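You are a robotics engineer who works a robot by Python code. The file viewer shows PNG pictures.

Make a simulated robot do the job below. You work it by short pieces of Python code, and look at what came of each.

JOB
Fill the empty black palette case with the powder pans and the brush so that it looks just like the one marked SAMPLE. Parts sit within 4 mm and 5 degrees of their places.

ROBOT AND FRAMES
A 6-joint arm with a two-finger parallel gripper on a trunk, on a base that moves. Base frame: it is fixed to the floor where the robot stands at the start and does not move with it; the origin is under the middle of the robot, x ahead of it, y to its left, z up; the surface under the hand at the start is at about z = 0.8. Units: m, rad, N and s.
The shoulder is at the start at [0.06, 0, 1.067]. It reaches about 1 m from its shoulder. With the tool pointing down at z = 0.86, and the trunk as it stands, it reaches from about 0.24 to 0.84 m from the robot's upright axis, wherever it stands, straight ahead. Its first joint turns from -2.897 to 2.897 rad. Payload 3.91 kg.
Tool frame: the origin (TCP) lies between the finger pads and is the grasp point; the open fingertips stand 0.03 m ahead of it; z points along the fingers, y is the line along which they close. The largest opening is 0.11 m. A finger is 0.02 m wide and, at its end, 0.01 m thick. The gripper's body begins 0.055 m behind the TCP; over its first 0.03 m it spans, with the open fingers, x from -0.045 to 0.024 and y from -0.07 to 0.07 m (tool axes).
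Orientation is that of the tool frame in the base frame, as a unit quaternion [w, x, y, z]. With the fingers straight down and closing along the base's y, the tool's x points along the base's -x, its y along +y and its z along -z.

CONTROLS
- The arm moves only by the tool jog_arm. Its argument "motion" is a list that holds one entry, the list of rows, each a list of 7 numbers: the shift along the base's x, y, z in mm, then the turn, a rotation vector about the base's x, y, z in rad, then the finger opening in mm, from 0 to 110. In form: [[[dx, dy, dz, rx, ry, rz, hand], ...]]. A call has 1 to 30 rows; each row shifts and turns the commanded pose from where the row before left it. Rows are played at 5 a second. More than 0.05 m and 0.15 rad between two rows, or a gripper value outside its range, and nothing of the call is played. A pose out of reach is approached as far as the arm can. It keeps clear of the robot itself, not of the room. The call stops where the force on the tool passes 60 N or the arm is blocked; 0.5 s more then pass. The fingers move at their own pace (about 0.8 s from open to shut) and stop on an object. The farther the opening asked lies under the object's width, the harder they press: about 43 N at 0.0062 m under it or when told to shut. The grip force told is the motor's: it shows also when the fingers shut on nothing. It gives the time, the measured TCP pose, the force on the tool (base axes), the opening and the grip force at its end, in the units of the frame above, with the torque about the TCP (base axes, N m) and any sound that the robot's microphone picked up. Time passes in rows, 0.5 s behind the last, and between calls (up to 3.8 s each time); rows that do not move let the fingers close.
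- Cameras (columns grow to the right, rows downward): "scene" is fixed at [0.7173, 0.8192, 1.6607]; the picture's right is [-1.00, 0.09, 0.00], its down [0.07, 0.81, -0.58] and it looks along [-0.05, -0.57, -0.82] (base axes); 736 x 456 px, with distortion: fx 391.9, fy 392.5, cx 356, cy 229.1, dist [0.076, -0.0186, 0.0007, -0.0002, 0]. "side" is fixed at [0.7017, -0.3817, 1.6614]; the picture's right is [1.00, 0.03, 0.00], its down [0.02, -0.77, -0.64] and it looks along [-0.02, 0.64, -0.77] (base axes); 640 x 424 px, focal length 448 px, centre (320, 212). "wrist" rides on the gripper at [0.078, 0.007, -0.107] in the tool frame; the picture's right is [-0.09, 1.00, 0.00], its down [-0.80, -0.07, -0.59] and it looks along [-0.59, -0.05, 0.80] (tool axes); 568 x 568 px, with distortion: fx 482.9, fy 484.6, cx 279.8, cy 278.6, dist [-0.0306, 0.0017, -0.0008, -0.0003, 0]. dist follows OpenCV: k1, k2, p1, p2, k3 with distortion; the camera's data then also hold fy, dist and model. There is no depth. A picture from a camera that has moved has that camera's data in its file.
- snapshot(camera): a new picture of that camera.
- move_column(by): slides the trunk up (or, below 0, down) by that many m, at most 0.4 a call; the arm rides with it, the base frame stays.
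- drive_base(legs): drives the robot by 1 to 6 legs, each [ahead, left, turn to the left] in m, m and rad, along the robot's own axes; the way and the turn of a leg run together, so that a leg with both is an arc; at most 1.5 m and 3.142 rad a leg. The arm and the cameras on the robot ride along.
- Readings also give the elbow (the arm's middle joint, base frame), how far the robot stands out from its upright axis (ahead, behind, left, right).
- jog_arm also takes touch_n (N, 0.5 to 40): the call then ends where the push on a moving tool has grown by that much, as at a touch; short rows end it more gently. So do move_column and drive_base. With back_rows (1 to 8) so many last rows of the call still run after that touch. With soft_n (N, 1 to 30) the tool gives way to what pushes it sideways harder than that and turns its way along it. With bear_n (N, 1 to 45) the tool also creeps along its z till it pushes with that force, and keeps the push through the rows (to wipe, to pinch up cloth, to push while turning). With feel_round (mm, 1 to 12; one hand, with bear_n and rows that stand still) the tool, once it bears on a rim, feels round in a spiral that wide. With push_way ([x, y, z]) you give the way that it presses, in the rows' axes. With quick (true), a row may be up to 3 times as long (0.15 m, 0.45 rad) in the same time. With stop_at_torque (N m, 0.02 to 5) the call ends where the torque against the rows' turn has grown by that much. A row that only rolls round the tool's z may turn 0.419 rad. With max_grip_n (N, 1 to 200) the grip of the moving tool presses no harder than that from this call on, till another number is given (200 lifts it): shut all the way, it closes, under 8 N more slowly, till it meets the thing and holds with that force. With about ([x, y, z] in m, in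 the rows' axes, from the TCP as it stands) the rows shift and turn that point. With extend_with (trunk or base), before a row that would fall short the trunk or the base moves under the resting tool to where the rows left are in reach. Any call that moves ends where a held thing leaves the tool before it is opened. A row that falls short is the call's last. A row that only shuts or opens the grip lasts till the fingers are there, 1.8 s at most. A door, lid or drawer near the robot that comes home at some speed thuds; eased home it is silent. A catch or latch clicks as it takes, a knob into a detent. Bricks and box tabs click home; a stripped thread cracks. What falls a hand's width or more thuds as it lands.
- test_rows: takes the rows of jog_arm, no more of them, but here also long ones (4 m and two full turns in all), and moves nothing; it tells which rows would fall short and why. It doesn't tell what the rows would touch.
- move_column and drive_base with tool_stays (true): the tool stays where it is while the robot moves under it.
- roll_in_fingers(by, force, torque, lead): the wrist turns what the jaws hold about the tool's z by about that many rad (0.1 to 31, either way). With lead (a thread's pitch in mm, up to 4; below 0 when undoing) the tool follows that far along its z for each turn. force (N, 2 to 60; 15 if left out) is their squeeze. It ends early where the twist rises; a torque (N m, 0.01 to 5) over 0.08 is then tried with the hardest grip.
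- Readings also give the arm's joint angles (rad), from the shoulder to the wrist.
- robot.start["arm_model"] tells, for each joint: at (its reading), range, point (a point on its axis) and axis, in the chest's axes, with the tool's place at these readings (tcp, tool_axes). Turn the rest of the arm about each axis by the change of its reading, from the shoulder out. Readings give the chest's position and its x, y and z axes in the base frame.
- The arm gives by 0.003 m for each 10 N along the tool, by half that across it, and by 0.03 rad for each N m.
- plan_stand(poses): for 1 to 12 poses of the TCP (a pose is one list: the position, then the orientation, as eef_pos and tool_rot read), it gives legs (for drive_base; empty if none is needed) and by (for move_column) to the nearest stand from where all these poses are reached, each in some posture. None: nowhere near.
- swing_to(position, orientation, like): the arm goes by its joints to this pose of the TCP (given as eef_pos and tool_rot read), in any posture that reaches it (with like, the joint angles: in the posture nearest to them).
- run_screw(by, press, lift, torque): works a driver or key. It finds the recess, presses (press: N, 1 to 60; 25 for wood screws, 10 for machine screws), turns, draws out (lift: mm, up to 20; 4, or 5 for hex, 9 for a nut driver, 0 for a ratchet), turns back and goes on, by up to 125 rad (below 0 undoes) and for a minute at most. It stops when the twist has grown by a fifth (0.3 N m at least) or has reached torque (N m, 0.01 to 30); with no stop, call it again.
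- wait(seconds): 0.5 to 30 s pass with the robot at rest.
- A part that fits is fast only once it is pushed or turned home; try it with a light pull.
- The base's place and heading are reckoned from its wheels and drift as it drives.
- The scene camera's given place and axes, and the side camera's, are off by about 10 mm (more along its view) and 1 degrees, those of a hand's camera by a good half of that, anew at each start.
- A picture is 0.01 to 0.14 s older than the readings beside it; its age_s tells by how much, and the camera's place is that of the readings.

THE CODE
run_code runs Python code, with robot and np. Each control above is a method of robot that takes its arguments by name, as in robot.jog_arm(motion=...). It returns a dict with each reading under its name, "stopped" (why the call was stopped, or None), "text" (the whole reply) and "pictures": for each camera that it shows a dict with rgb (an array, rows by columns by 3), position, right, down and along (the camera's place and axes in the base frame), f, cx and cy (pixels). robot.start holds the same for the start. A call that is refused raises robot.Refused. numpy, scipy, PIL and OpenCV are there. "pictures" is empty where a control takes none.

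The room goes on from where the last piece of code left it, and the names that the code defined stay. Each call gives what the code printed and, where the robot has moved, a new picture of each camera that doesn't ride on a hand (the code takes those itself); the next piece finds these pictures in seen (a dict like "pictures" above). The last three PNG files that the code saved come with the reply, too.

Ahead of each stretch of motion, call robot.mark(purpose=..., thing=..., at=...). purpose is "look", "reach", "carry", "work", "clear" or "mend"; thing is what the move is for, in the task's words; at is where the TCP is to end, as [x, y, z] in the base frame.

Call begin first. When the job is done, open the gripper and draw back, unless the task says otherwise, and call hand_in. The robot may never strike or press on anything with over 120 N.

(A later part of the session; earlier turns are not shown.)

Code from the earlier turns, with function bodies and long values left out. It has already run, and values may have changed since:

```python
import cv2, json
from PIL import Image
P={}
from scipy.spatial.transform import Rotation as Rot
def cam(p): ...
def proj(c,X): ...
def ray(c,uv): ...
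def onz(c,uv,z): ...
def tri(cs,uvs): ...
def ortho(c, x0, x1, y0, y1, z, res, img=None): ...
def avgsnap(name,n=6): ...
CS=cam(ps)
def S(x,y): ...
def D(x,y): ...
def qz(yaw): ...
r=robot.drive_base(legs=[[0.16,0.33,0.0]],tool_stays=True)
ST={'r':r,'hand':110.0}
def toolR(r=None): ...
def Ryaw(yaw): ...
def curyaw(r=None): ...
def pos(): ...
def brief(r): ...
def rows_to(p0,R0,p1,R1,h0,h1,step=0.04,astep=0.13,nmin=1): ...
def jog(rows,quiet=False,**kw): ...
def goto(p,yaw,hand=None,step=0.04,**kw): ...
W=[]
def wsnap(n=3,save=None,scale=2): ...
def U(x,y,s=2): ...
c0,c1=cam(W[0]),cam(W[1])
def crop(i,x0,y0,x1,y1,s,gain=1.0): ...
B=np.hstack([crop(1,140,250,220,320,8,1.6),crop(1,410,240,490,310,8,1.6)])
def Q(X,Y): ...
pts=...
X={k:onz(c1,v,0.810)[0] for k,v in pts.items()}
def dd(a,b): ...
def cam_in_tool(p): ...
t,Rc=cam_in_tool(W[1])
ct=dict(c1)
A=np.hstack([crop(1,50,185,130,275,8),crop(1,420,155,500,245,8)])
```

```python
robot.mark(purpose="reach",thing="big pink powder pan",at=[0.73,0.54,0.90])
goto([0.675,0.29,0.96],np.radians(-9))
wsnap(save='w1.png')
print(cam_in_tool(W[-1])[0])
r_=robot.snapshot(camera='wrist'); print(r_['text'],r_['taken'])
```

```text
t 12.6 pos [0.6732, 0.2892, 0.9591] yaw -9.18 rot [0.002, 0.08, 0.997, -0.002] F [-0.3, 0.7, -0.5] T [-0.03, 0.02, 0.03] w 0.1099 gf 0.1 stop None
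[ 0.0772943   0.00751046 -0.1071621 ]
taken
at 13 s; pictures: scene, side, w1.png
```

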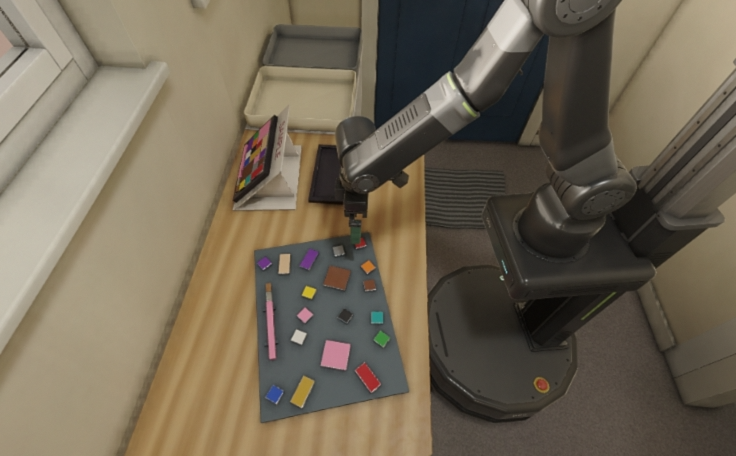

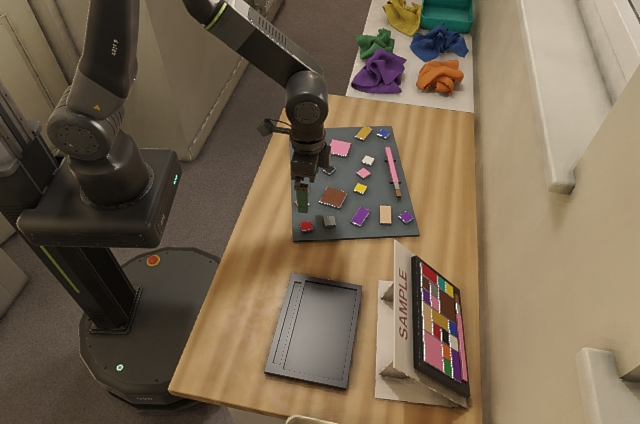

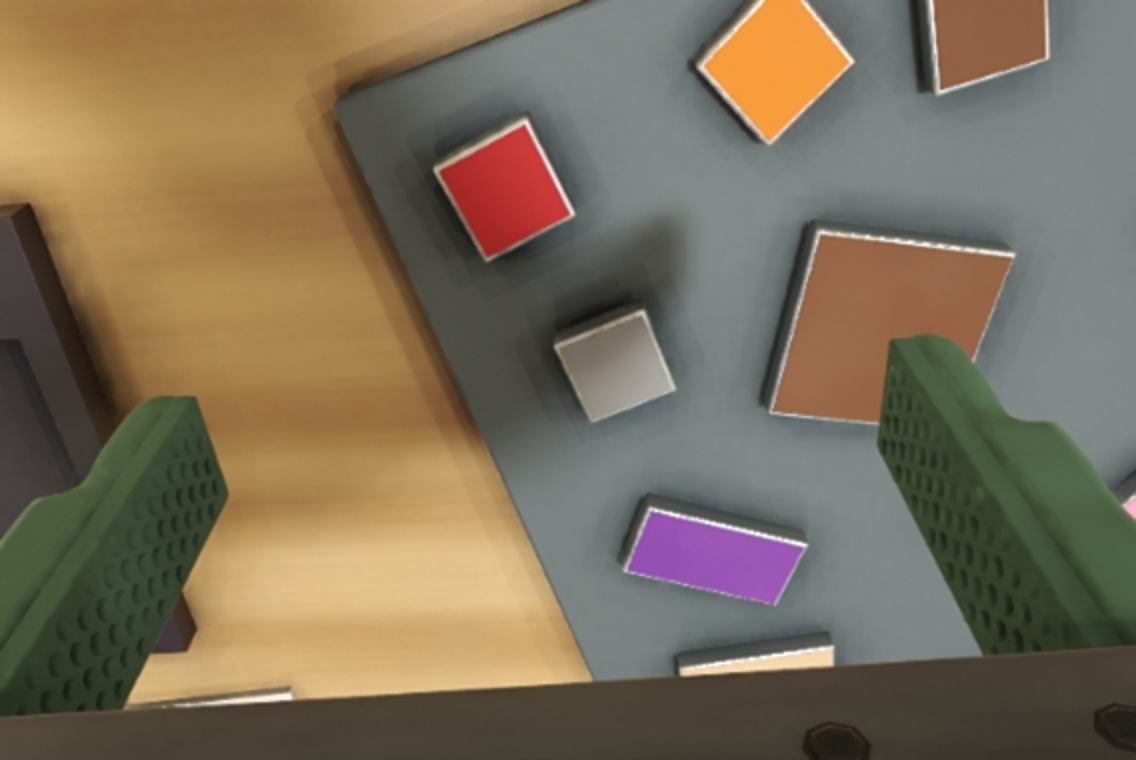

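```python
c2=cam(W[2])
A=np.hstack([crop(2,265,140,345,220,8),crop(2,305,235,410,315,8)])
B=np.hstack([crop(2,210,50,290,140,8),crop(2,375,100,480,190,8)])
Image.fromarray(np.vstack([A,B])).save('a.png')
for nm,q in {'red':[(435,169),(527,118),(575,214),(488,260)],'gray':[(554,346),(644,308),(676,388),(592,421)],'purple':[(650,506),(808,544),(776,605),(623,570)],'brown':[(817,227),(1015,253),(769,413)]}.items():
    X_=onz(c2,[U(*a) for a in q],0.809)
    print(nm,np.round(X_[:,:2],4).tolist(),np.round(np.linalg.norm(X_-np.roll(X_,1,0),axis=1)*1000,1))
```

```text
red [[0.6557, 0.2612], [0.6497, 0.2873], [0.6756, 0.2933], [0.6818, 0.2676]] [26.9 26.8 26.6 26.5]
gray [[0.7104, 0.2787], [0.7055, 0.3058], [0.7319, 0.3101], [0.7366, 0.2837]] [26.7 27.6 26.8 26.8]
purple [[0.7709, 0.2948], [0.7983, 0.3424], [0.8217, 0.3292], [0.7939, 0.2811]] [26.8 54.9 26.9 55.5]
brown [[0.6945, 0.3549], [0.7144, 0.4065], [0.7468, 0.3357]] [55.7 55.4 77.9]
at 13 s; pictures: a.png
```

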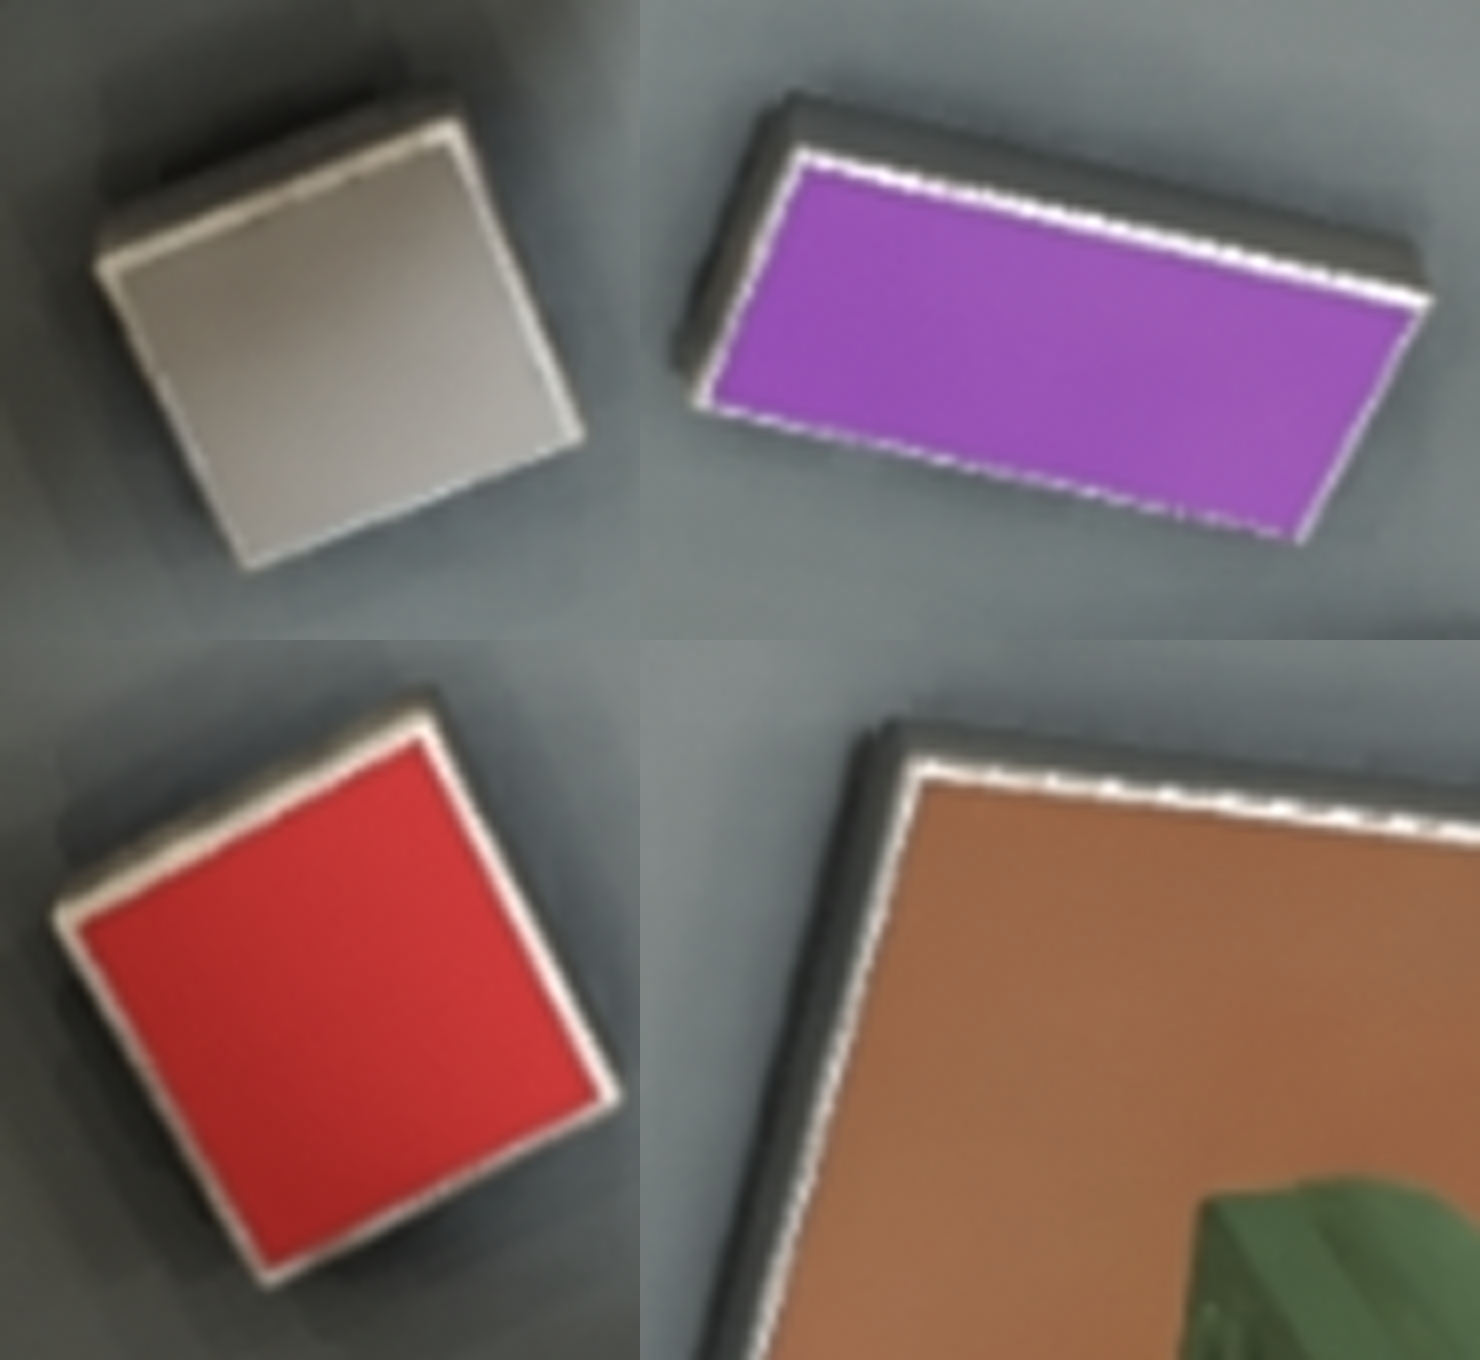

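```python
goto([0.70,0.44,0.945],np.radians(-11))
wsnap(save='w1.png')
print(cam_in_tool(W[-1])[0])
```

```text
t 14.1 pos [0.7025, 0.4405, 0.9473] yaw -10.55 rot [0.0, 0.092, 0.996, -0.001] F [-0.9, -0.4, 0.6] T [0.0, -0.03, -0.01] w 0.1099 gf 0.0 stop None
[ 0.07771119  0.00696902 -0.10752838]
at 14 s; pictures: scene, side, w1.png
```

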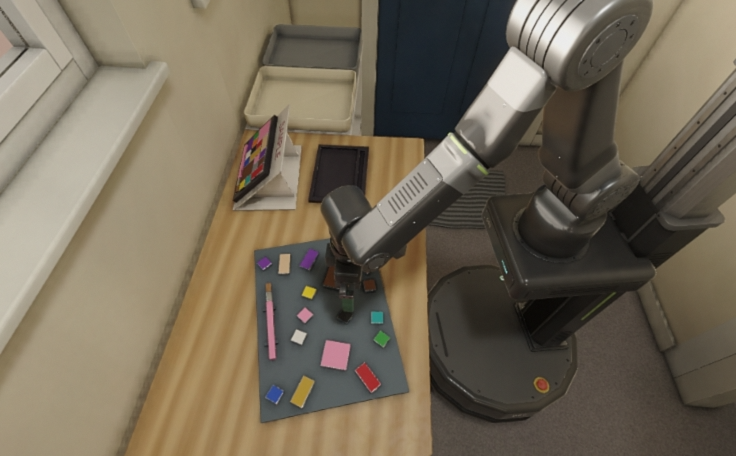

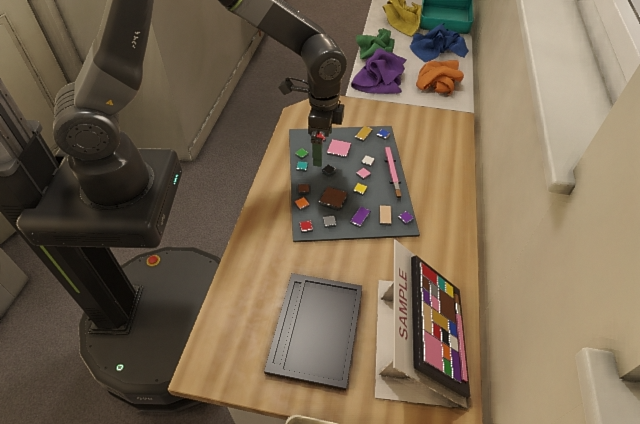

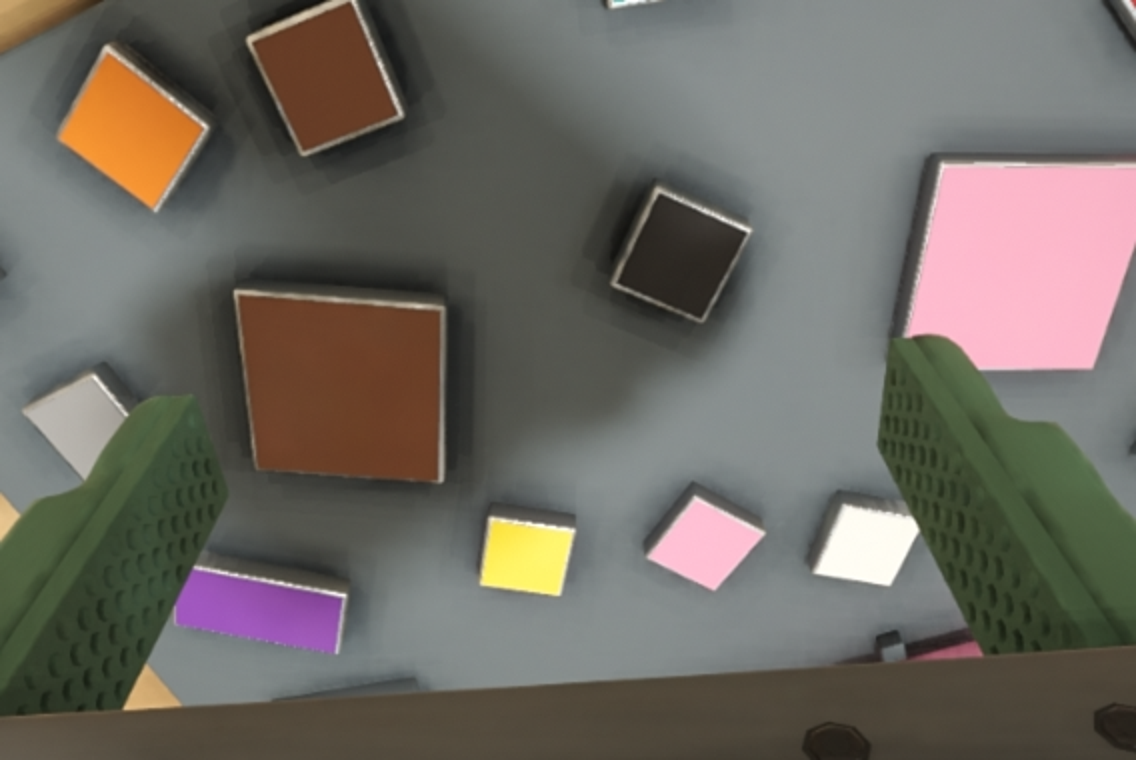

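```python
from scipy.optimize import least_squares
# nominal mount
Ts=[cam_in_tool(p) for p in W+[dict(P['wrist'],eef=np.array(robot.start['eef_pos']),q=robot.start['tool_rot'])]]
T0=np.mean([t for t,_ in Ts],0); RC0=Rot.from_matrix(np.array([R for _,R in Ts])).mean().as_matrix()
print(T0,RC0,[np.round((t-T0)*1000,2) for t,_ in Ts])
def toolpose(p):
    c=cam(p); Rt=c['R'].T@RC0   # tool axes as columns
    return c['t']-Rt@T0, Rt
def camcal(p,cal,dp=None):
    t,Rt=toolpose(p); c=cam(p)
    if dp is not None:
        t=t+dp[:3]; Rt=Rot.from_rotvec(dp[3:6]).as_matrix()@Rt
    Rc=RC0@Rot.from_rotvec(cal[3:6]).as_matrix().T
    c['t']=t+Rt@(T0+cal[:3]); c['R']=Rc@Rt.T; c['tp']=t; c['tR']=Rt
    return c
def camtool(cal):
    c=cam(W[0]); c['t']=T0+cal[:3]; c['R']=RC0@Rot.from_rotvec(cal[3:6]).as_matrix().T; return c
obs={'oNL':{0:U(955,86),1:pts['oNL']},'oFL':{0:U(836,487),1:pts['oFL']},'sNL':{0:U(998,128),1:pts['sNL']},'rNL':{0:U(957,194),1:pts['rNL']},
'oNR':{1:pts['oNR']},'rNR':{1:pts['rNR'],2:U(20,340)},
'b1':{2:U(817,227),3:U(235,290)},'b2':{2:U(1015,253),3:U(446,306)},'b3':{2:U(769,413),3:U(255,470)},
'o1':{2:U(697,66),3:U(58,137)},'o2':{2:U(768,144),3:U(156,210)},'o3':{2:U(854,62),3:U(210,127)},
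's1':{2:U(937,94),3:U(303,155)},'s2':{2:U(1050,57),3:U(404,117)},'p1':{2:U(808,544),3:U(348,595)},'p2':{2:U(776,605),3:U(337,654)},'g1':{2:U(554,346),3:U(23,410)},'g2':{2:U(644,308),3:U(93,372)}}
obs={k:v for k,v in obs.items() if len(v)>1}
def F8(X,Y): return np.array([(50+(X+.5)/8-.5) if X<640 else (420+(X-640+.5)/8-.5),(185 if X<640 else 155)+(Y+.5)/8-.5])
fing=[((1,-1),F8(383,103)),((-1,-1),F8(516,497)),((1,1),F8(843,115)),((-1,1),F8(787,540))]
names=list(obs)
def res(x):
    cal=x[:6]; hw=x[6]; out=[]
    cs={i:camcal(W[i],cal) for i in range(4)}
    for j,k in enumerate(names):
        for i,uv in obs[k].items(): out+=list((proj(cs[i],x[7+3*j:10+3*j])-uv)/0.5)
    ct=camtool(cal)
    for (sx,sy),uv in fing: out+=list((proj(ct,np.array([sx*hw,sy*0.05495,0.03]))-uv)/0.4)
    out+=list(cal[:3]/0.004)+list(cal[3:]/0.007)+[(hw-0.01)/0.001]
    return np.array(out)
x0=np.r_[np.zeros(6),0.01,np.concatenate([tri([cam(W[i]) for i in obs[k]],list(obs[k].values()))[0] for k in names])]
s=least_squares(res,x0,x_scale=0.001); print(np.round(s.x[:7]*1000,2)); print(np.round(s.fun,1))
for j,k in enumerate(names): print(k,np.round(s.x[7+3*j:10+3*j],4))
CAL=s.x[:6].copy()
c3=camcal(W[3],CAL); print(onz(c3,[U(940,162),U(1093,369),U(905,334)],0.81))
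```

```text
[ 0.07791529  0.00670021 -0.1079086 ] [[-8.80123012e-02  9.96119379e-01 -1.30056484e-04]
 [-8.01373501e-01 -7.08830431e-02 -5.93949583e-01]
 [-5.91653908e-01 -5.21706458e-02  8.04502254e-01]] [array([ 0.58,  0.92, -0.88]), array([-0.24,  0.2 , -0.16]), array([-0.62,  0.81,  0.75]), array([-0.2 ,  0.27,  0.38]), array([ 0.48, -2.2 , -0.09])]
[-1.9   3.61 -0.77  2.71 -9.9   3.75  9.43]
[-0.  -0.2  0.   0.2  0.1  0.5 -0.1 -0.4  0.   0.4 -0.1 -0.3 -0.  -0.3
  0.1  0.3 -0.  -0.   0.   0.   0.1  0.9 -0.1 -0.9 -0.  -0.2  0.   0.2
  0.   0.4 -0.  -0.4 -0.  -0.6  0.1  0.6  0.   0.  -0.  -0.  -0.  -0.2
  0.   0.2  0.   0.  -0.  -0.   0.1  1.6 -0.2 -1.6  0.   0.3 -0.  -0.3
 -0.  -0.   0.   0.   0.   0.  -0.  -0.   0.   0.2 -0.  -0.2 -0.7  1.
  0.9  0.8 -0.9 -0.8  0.9 -0.9 -0.5  0.9 -0.2  0.4 -1.4  0.5 -0.6]
oNL [ 0.6053 -0.066   0.8118]
oFL [ 0.7582 -0.0933  0.8125]
sNL [ 0.6198 -0.0497  0.8121]
rNL [ 0.6402 -0.0605  0.8124]
rNR [0.6744 0.1331 0.8122]
b1 [0.6985 0.3561 0.8137]
b2 [0.7185 0.4074 0.8128]
b3 [0.7494 0.3369 0.8153]
o1 [0.6526 0.3321 0.8129]
o2 [0.6746 0.3463 0.8132]
o3 [0.6608 0.3687 0.8133]
s1 [0.6727 0.3876 0.8141]
s2 [0.671  0.4142 0.8142]
p1 [0.8016 0.3435 0.8137]
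p2 [0.8235 0.3303 0.8152]
g1 [0.714  0.2807 0.8134]
g2 [0.7087 0.3077 0.8147]
[[0.71720488 0.53586511 0.81      ]
 [0.78546349 0.57471933 0.81      ]
 [0.76072766 0.5243421  0.81      ]]
at 14 s; pictures: none, as the robot has not moved
```

```python
def tp(i=-1):
    t,R=toolpose(W[i]); return t,Rot.from_matrix(R)
def yawof(R):
    M=R.as_matrix() if isinstance(R,Rot) else R
    return np.arctan2(-M[0,1],M[1,1])
def tilt(R): return np.round(np.degrees((R*Ryaw(yawof(R)).inv()).as_rotvec()[:2]),2)
q=onz(c3,[U(940,162),U(1093,369),U(905,334)],0.8138)
cen=(q[0]+q[1])/2; v=q[2]-q[0]; yaw=np.arctan2(v[1],v[0]); print(cen,np.degrees(yaw))
CMD={'p':tp()[0].copy(),'R':tp()[1]}
def go(p,yaw=None,hand=None,R=None,step=0.04,nmin=1,**kw):
    h=ST['hand'] if hand is None else hand
    R1=Ryaw(yaw) if R is None else R
    r=jog(rows_to(CMD['p'],CMD['R'],p,R1,h,h,step,nmin=nmin),**kw)
    CMD['p']=np.array(p,float); CMD['R']=R1
    return r
def rep():
    t,R=tp(); print('tool',np.round(t,4),'yaw %.2f'%np.degrees(yawof(R)),'tilt',tilt(R),'| minus cmd',np.round((t-CMD['p'])*1000,2),np.round(np.degrees((R*CMD['R'].inv()).as_rotvec()),2),'| eef-tool',np.round((W[-1]['eef']-t)*1000,2))
for i in range(4): print(np.round(tp(i)[0],4),np.degrees(yawof(tp(i)[1])),tilt(tp(i)[1]))
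robot.mark(purpose="reach",thing="big pink powder pan",at=[cen[0],cen[1],0.84])
go([cen[0],cen[1],0.868],yaw,hand=70)
wsnap(save='w1.png'); rep()
```

```text
[0.74945542 0.55389493 0.8138    ] -14.829271063397007
[ 0.6053 -0.1984  1.0444] 0.029838022022029797 [0.06 0.12]
[0.6345 0.0217 0.9622] -8.984949530979527 [0.1  0.19]
[0.6741 0.29   0.9585] -9.15571478089206 [-0.18 -0.3 ]
[0.7029 0.4405 0.9471] -10.61989592820927 [-0.18 -0.07]
t 15.9 pos [0.7475, 0.5534, 0.8681] yaw -15.06 rot [0.0, 0.131, 0.991, 0.002] F [0.3, 0.8, -0.1] T [0.04, -0.02, 0.06] w 0.07 gf 0.1 stop None
tool [0.7483 0.555  0.8678] yaw -15.07 tilt [ 0.14 -0.03] | minus cmd [-1.2   1.14 -0.23] [ 0.14 -0.03 -0.24] | eef-tool [-0.76 -1.64  0.33]
at 16 s; pictures: scene, side, w1.png
```

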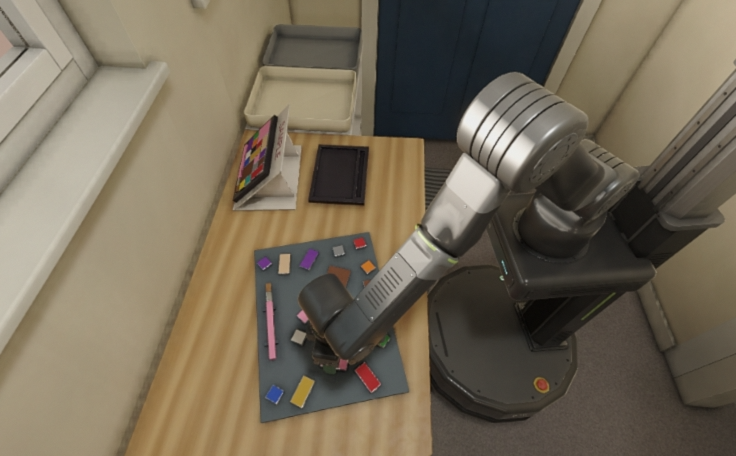

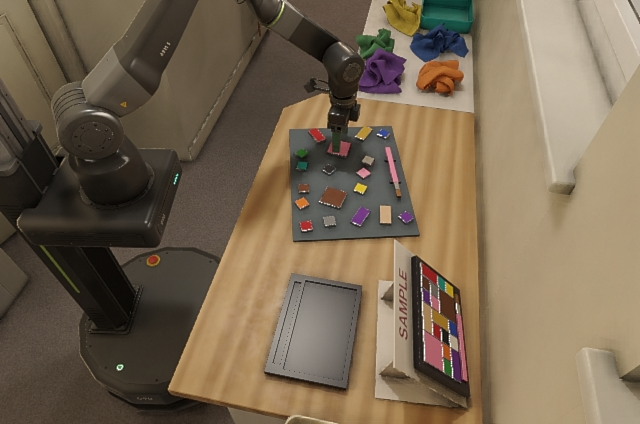

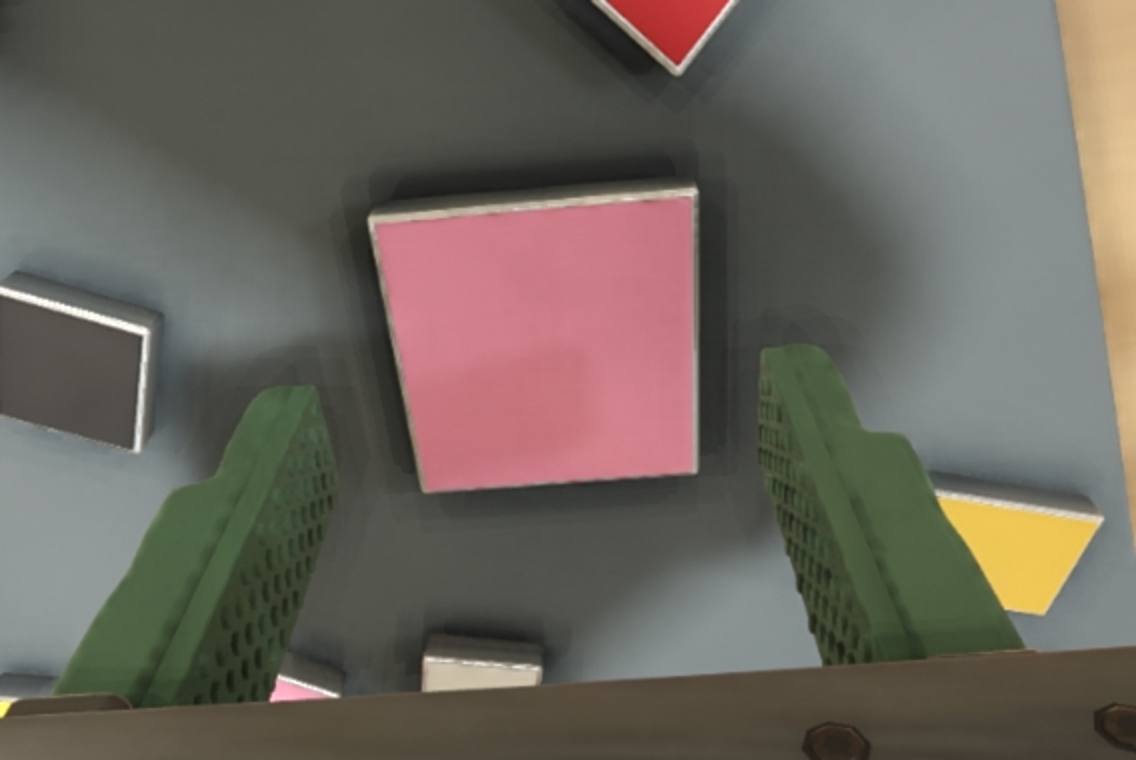

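```python
from scipy.ndimage import map_coordinates, gaussian_filter1d
def rect_edges(cx,cy,yaw,a,b):
    # a: size along the pan's own x, b: along its own y ; returns (mid, normal, tangent, length)
    ex=np.array([np.cos(yaw),np.sin(yaw)]); ey=np.array([-ex[1],ex[0]]); c=np.array([cx,cy])
    return [(c-ex*a/2,-ex,ey,b),(c+ex*a/2,ex,ey,b),(c-ey*b/2,-ey,ex,a),(c+ey*b/2,ey,ex,a)]
def samp(c,X):
    uv=proj(c,X); im=c['rgb'].astype(float)
    return np.stack([map_coordinates(im[...,k],[uv[...,1],uv[...,0]],order=1,mode='nearest') for k in range(3)],-1),uv
def fingermask(w,cal=None):
    ct=camtool(CAL if cal is None else cal); m=np.zeros((568,568),np.uint8)
    for s_ in (-1,1):
        for (z0,z1,th,hw) in [(0.0305,0.0,0.0115,0.0112),(0.012,-0.04,0.021,0.0125)]:
            P_=np.array([[x,s_*(w/2+y),z] for x in(-hw,hw) for y in(-0.0005,th) for z in(z0,z1)])
            cv2.fillConvexPoly(m,cv2.convexHull(np.round(proj(ct,P_)).astype(np.int32)),1)
    cv2.fillPoly(m,[np.array([[0,352],[568,317],[568,568],[0,568]])],1)
    m[:3]=1;m[:,:3]=1;m[:,-3:]=1
    return cv2.dilate(m,np.ones((3,3),np.uint8))
def masked(m,uv):
    u=np.round(uv[...,0]).astype(int);v=np.round(uv[...,1]).astype(int)
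    out=(u<0)|(u>=m.shape[1])|(v<0)|(v>=m.shape[0])
    return out|(m[np.clip(v,0,m.shape[0]-1),np.clip(u,0,m.shape[1]-1)]>0)
def edge_points(c,m,mid,n,t,L,z,mode,rng,seg=0.003,f3=None):
    # returns image points of the edge found along the profile normal
    f3=f3 or (lambda P:np.concatenate([P,np.full(P.shape[:-1]+(1,),z)],-1))
    N=max(3,int((L-0.003)/seg)); ss=(np.arange(N)-(N-1)/2)*seg
    off=np.arange(-rng-0.001,rng+0.001+1e-9,0.00005); sub=np.linspace(-seg/2,seg/2,7)
    P=mid+t*(ss[:,None,None,None]+sub[None,:,None,None])+n*off[None,None,:,None]
    V,uv=samp(c,f3(P)); out=[]; bad=masked(m,uv).any((1,2)) if m is not None else np.zeros(N,bool)
    V=V.mean(1)
    for i in range(N):
        if bad[i]: continue
        v=V[i]
        if mode=='chroma':
            ch=v-v.mean(1,keepdims=True); c0=ch[:12].mean(0)
            if np.linalg.norm(c0)<12: continue
            sgl=-(ch@c0)/np.linalg.norm(c0)
        elif mode=='up': sgl=v.mean(1)
        elif mode=='down': sgl=-v.mean(1)
        elif mode=='minup': sgl=v.min(1)
        g=gaussian_filter1d(sgl,4,order=1,mode='nearest'); gi=g.copy(); gi[:20]=-1e9; gi[-20:]=-1e9
        k=int(np.argmax(gi))
        if g[k]<0.25 or k<=20 or k>=len(g)-21: continue
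        lo=k;hi=k
        while lo>0 and g[lo-1]>0.5*g[k]: lo-=1
        while hi<len(g)-1 and g[hi+1]>0.5*g[k]: hi+=1
        wgt=g[lo:hi+1]-0.5*g[k]; o=(off[lo:hi+1]*wgt).sum()/wgt.sum()
        out.append(proj(c,f3(mid+t*ss[i]+n*o)))
    return np.array(out).reshape(-1,2)
def fit_rect(c,m,r,z,mode='chroma',free_size=True,rngs=(0.003,0.0012,0.0007),edges=(0,1,2,3)):
    r=np.array(r,float)
    for rng in rngs:
        E=rect_edges(*r); EP=[edge_points(c,m,*E[k],z,mode,rng) if k in edges else np.zeros((0,2)) for k in range(4)]
        XP=[onz(c,e,z)[:,:2] if len(e) else e for e in EP]; r0=r.copy()
        def f(x):
            E=rect_edges(*x); o=[(XP[k]-E[k][0])@E[k][1]/0.0001 for k in range(4)]
            return np.concatenate(o+[(x[:3]-r0[:3])/np.array([.01,.01,.3]),(x[3:]-r0[3:])/(0.002 if free_size else 1e-6)])
        s=least_squares(f,r,loss='soft_l1',x_scale=[1e-3,1e-3,.03,1e-3,1e-3]); r=s.x
    return r,EP,np.median(np.abs(s.fun[:-5]))*0.1 if len(s.fun)>5 else np.nan
def fmt(r): return 'x %.4f y %.4f yaw %.2f a %.2f b %.2f'%(r[0],r[1],np.degrees(r[2]),r[3]*1000,r[4]*1000)
c4=camcal(W[4],CAL); m4=fingermask(0.07)
for mode,sz in [('chroma',.053),('minup',.053),('down',.055)]:
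    r_,EP,e=fit_rect(c4,m4,[cen[0],cen[1],yaw,sz,sz],0.8138,mode); print(mode,fmt(r_),[len(a) for a in EP],e)
A=np.hstack([crop(4,175,85,235,135,10),crop(4,300,80,360,130,10)])
B=np.hstack([crop(4,190,210,250,260,10),crop(4,300,200,360,250,10)])
Image.fromarray(np.vstack([A,B])).save('a.png')
Image.fromarray(np.hstack([crop(4,120,180,190,260,8),crop(4,360,160,430,240,8)])).save('b.png')
v=W[4]['rgb'].copy(); v[m4>0]=v[m4>0]//2+np.array([100,0,0],np.uint8); Image.fromarray(v).save('c.png')
```

```text
chroma x 0.7488 y 0.5554 yaw -15.59 a 53.42 b 53.16 [16, 16, 16, 16] 0.019000349510475606
minup x 0.7480 y 0.5544 yaw -15.41 a 52.56 b 55.20 [17, 9, 16, 16] 0.06421231536338468
down x 0.7483 y 0.5556 yaw -15.45 a 55.23 b 55.25 [17, 17, 17, 17] 0.027331161895505957
at 16 s; pictures: a.png, b.png, c.png
```

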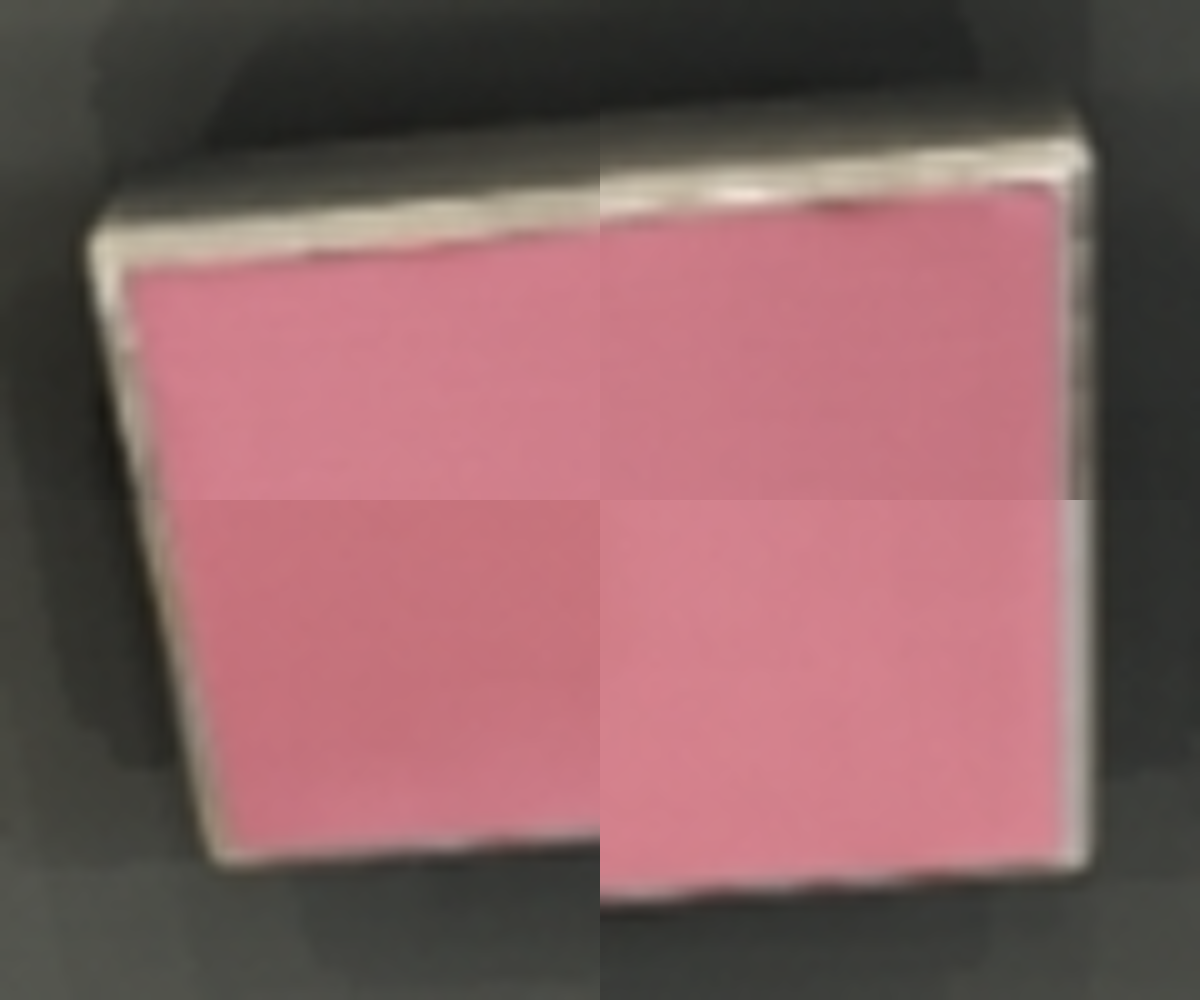

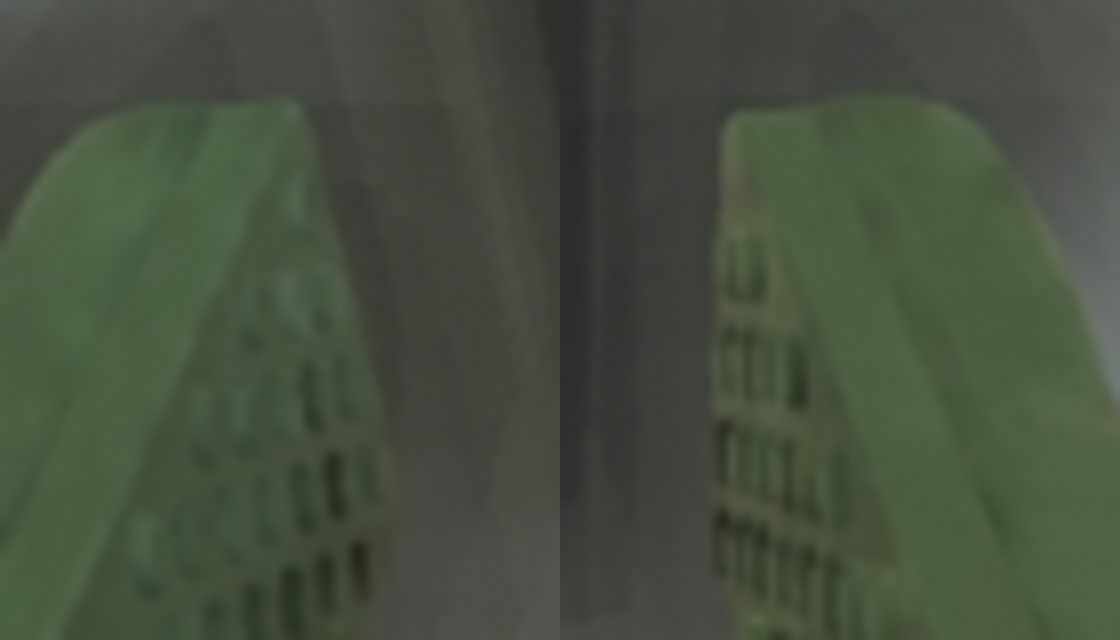

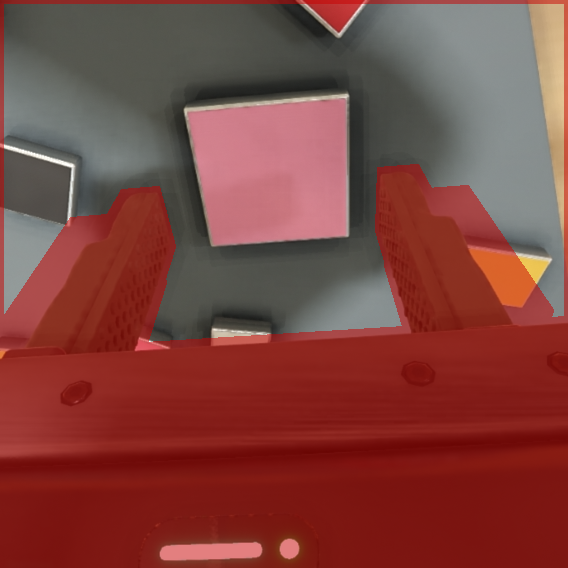

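```python
SC={'purpleS':[(149,693),(183,665),(207,692),(172,718)],'tan':[(238,656),(282,655),(278,737),(233,738)],'purpleL':[(365,634),(396,643),(353,718),(319,708)],
'gray':[(451,626),(492,620),(498,657),(456,664)],'redS':[(533,595),(577,590),(586,624),(541,631)],'orange':[(594,680),(622,708),(590,735),(564,707)],
'brownS':[(571,761),(616,757),(624,798),(578,803)],'brownB':[(440,702),(521,715),(502,799),(415,783)],'yellow':[(345,782),(386,795),(371,836),(327,823)],
'pinkS':[(341,869),(373,899),(339,932),(307,901)],'black':[(501,875),(533,899),(509,931),(473,905)],'teal':[(604,885),(652,886),(653,932),(604,932)],
'green':[(643,962),(680,990),(655,1027),(615,998)],'white':[(305,957),(349,969),(330,1019),(283,1004)],'pinkB':[(425,999),(521,1014),(506,1118),(403,1103)],
'redL':[(577,1090),(644,1179),(610,1208),(540,1119)],'gold':[(337,1143),(381,1162),(328,1270),(282,1247)],'blue':[(216,1180),(256,1210),(226,1255),(182,1222)]}
# place in the case: (row0,col0,rows,cols); row 0 is farthest from the brush, col 0 at +y
CELL={'pinkB':(0,0,2,2),'tan':(0,2,1,2),'purpleS':(0,4,1,1),'brownS':(0,5,1,1),'redL':(0,6,2,1),'redS':(1,2,1,1),'gold':(1,3,2,1),'pinkS':(1,4,1,1),'gray':(1,5,1,1),
'green':(2,0,1,1),'orange':(2,1,1,1),'black':(2,2,1,1),'brownB':(2,4,2,2),'teal':(2,6,1,1),'purpleL':(3,0,1,2),'white':(3,2,1,1),'blue':(3,3,1,1),'yellow':(3,6,1,1)}
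g=np.full((4,7),'',object)
for k,(a,b,c_,d) in CELL.items(): g[a:a+c_,b:b+d]=k
print(g)
def size(k,p=0.028,gap=0.001): return CELL[k][2]*p-gap,CELL[k][3]*p-gap
PAN={}
for k,qq in SC.items():
    X_=onz(CS,[S(*a) for a in qq],0.812)[:,:2]; e=np.roll(X_,-1,0)-X_; L=np.linalg.norm(e,axis=1)
    ang=np.angle((L*np.exp(4j*np.arctan2(e[:,1],e[:,0]))).sum())/4
    a,b=size(k)
    if abs(a-b)>0.01:
        lg=e[np.argmax(L)]; al=np.arctan2(lg[1],lg[0])-(0 if a>b else np.pi/2)
        ang=min([ang+j*np.pi/2 for j in(-1,0,1)],key=lambda t:(abs(np.sin(t-al))>0.5,abs(t)))
    PAN[k]=np.r_[X_.mean(0),ang,a,b]
def corr(ref):
    A=np.array([np.r_[PAN0[k][:2],1] for k in ref]); M=np.linalg.lstsq(A,np.array([ref[k] for k in ref]),rcond=None)[0]; return M,A@M-np.array([ref[k] for k in ref])
PAN0={k:v.copy() for k,v in PAN.items()}
c2=camcal(W[2],CAL); c3=camcal(W[3],CAL)
def cc(c,l): return onz(c,[U(*a) for a in l],0.8138)[:,:2].mean(0)
ref={'redS':cc(c2,[(435,169),(575,214)]),'purpleL':cc(c2,[(650,506),(776,605)]),'brownB':cc(c3,[(235,290),(444,483)]),'pinkS':cc(c3,[(646,555),(765,533)]),'pinkB':np.array([.7483,.5556]),'brownS':cc(c3,[(247,39),(404,117)])}
M,e=corr(ref); print(np.round(e*1000,1)); rot=np.arctan2(M[0,1]-M[1,0],M[0,0]+M[1,1])
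for k in PAN: PAN[k][:2]=np.r_[PAN0[k][:2],1]@M; PAN[k][2]=PAN0[k][2]+rot; print(k,fmt(PAN[k]))
MAFF=M
OBS=[]  # (view,name,mode,edge points)
for i in (2,3,4):
    c=camcal(W[i],CAL); m=fingermask(W[i]['w'])
    for k in PAN:
        if k in('black','gray','white'): continue
        if masked(m,proj(c,np.r_[PAN[k][:2],.814])): continue
        r0=PAN[k]-[0,0,0,.002,.002]
        r_,EP,e=fit_rect(c,m,r0,0.8142,'chroma',rngs=(0.004,0.002,0.001))
        print(i,k,fmt(r_),[len(a) for a in EP],round(e,3))
        if sum(len(a)>2 for a in EP)>=3: OBS.append((i,k,EP))
```

```text
[['pinkB' 'pinkB' 'tan' 'tan' 'purpleS' 'brownS' 'redL']
 ['pinkB' 'pinkB' 'redS' 'gold' 'pinkS' 'gray' 'redL']
 ['green' 'orange' 'black' 'gold' 'brownB' 'brownB' 'teal']
 ['purpleL' 'purpleL' 'white' 'blue' 'brownB' 'brownB' 'yellow']]
[[ 0.2 -0.6]
 [ 0.  -0.2]
 [-0.6  0. ]
 [ 0.2  0.7]
 [ 0.  -0.8]
 [ 0.1  0.9]]
purpleS x 0.9108 y 0.3127 yaw 38.42 a 27.00 b 27.00
tan x 0.8617 y 0.3210 yaw -3.03 a 27.00 b 55.00
purpleL x 0.7994 y 0.3132 yaw -28.29 a 27.00 b 55.00
gray x 0.7258 y 0.2968 yaw 3.71 a 27.00 b 27.00
redS x 0.6698 y 0.2790 yaw 4.36 a 27.00 b 27.00
orange x 0.6563 y 0.3520 yaw 36.27 a 27.00 b 27.00
brownS x 0.6588 y 0.4009 yaw 1.44 a 27.00 b 27.00
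brownB x 0.7337 y 0.3722 yaw -17.19 a 55.00 b 55.00
yellow x 0.8022 y 0.4041 yaw -23.18 a 27.00 b 27.00
pinkS x 0.8131 y 0.4594 yaw 41.40 a 27.00 b 27.00
black x 0.7203 y 0.4712 yaw -43.51 a 27.00 b 27.00
teal x 0.6503 y 0.4825 yaw -6.67 a 27.00 b 27.00
green x 0.6455 y 0.5319 yaw -43.13 a 27.00 b 27.00
white x 0.8264 y 0.5079 yaw -23.21 a 27.00 b 27.00
pinkB x 0.7483 y 0.5548 yaw -14.29 a 55.00 b 55.00
redL x 0.6849 y 0.6077 yaw -57.65 a 55.00 b 27.00
gold x 0.8187 y 0.6196 yaw 59.90 a 55.00 b 27.00
blue x 0.8749 y 0.6185 yaw -39.13 a 27.00 b 27.00
2 purpleL x 0.7996 y 0.3130 yaw -30.04 a 24.92 b 52.95 [16, 16, 7, 7] 0.03
2 redS x 0.6697 y 0.2793 yaw 12.68 a 24.90 b 24.90 [7, 7, 7, 7] 0.012
2 orange x 0.6566 y 0.3505 yaw 32.00 a 24.78 b 24.73 [4, 7, 7, 4] 0.019
2 brownS x 0.6587 y 0.4001 yaw 3.06 a 25.00 b 24.78 [0, 7, 5, 2] 0.015
3 purpleL x 0.7996 y 0.3123 yaw -29.90 a 25.15 b 52.99 [13, 15, 0, 7] 0.035
3 orange x 0.6565 y 0.3501 yaw 32.17 a 25.01 b 25.15 [7, 7, 7, 7] 0.015
3 brownS x 0.6578 y 0.3995 yaw 3.44 a 26.74 b 25.04 [2, 7, 7, 6] 0.096
3 brownB x 0.7341 y 0.3714 yaw -20.89 a 53.33 b 53.09 [16, 16, 16, 16] 0.05
3 yellow x 0.8029 y 0.4034 yaw -25.91 a 25.16 b 25.04 [7, 7, 7, 7] 0.028
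3 pinkS x 0.8133 y 0.4584 yaw 42.74 a 25.46 b 25.43 [7, 7, 7, 7] 0.021
3 pinkB x 0.7496 y 0.5540 yaw -15.41 a 52.97 b 53.31 [13, 0, 12, 6] 0.031
4 pinkB x 0.7486 y 0.5555 yaw -15.59 a 53.29 b 53.03 [16, 16, 16, 16] 0.019
at 16 s; pictures: none, as the robot has not moved
```

```python
# case model: centre of the recess, yaw; x towards the far side, y along the long side
def case_fit_free(i,init,z):
    c=camcal(W[i],CAL); m=fingermask(W[i]['w']); out={}
    for nm,(r0,mode) in init.items():
        out[nm]=fit_rect(c,m,r0,z,mode,rngs=(0.002,0.001,0.0006))
    return out
c1=camcal(W[1],CAL); X={k:onz(c1,v,0.8122)[0][:2] for k,v in pts.items()}
cy_=np.radians(-9.9); rc=(X['rNL']+X['rFR'])/2; oc=(X['oNR']+X['oFL'])/2; sc_=(X['sNL']+X['sFR'])/2
init={'outer':([*oc,cy_,.155,.22],'up'),'recess':([*rc,cy_,.112,.197],'up'),'slot':([*sc_,cy_,.0146,.183],'up')}
o1=case_fit_free(1,init,0.8122)
for k,v in o1.items(): print(k,fmt(v[0]),[len(a) for a in v[1]],round(v[2],3))
def show(i,lines=None,ptsl=None,box=(0,0,568,380),s=2,name='a.png',gain=1.0):
    im=crop(i,*box,s,gain).copy()
    f=lambda uv:tuple(np.round(((uv-np.array(box[:2])+.5)*s-.5)*16).astype(int).tolist())
    for L in lines or []:
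        for a,b in zip(L[:-1],L[1:]): cv2.line(im,f(a),f(b),(0,255,0),1,cv2.LINE_AA,4)
    for e in ptsl or []:
        for a in e: cv2.circle(im,f(a),20,(255,0,0),-1,cv2.LINE_AA,4)
    Image.fromarray(im).save(name)
show(1,ptsl=[e for v in o1.values() for e in v[1]],s=3,gain=1.5)
```

```text
outer x 0.7009 y 0.0284 yaw -10.01 a 156.42 b 219.72 [40, 70, 51, 21] 0.063
recess x 0.7128 y 0.0263 yaw -9.95 a 113.01 b 196.96 [64, 64, 36, 6] 0.066
slot x 0.6427 y 0.0387 yaw -9.94 a 14.81 b 182.34 [59, 59, 3, 3] 0.045
at 16 s; pictures: a.png
```

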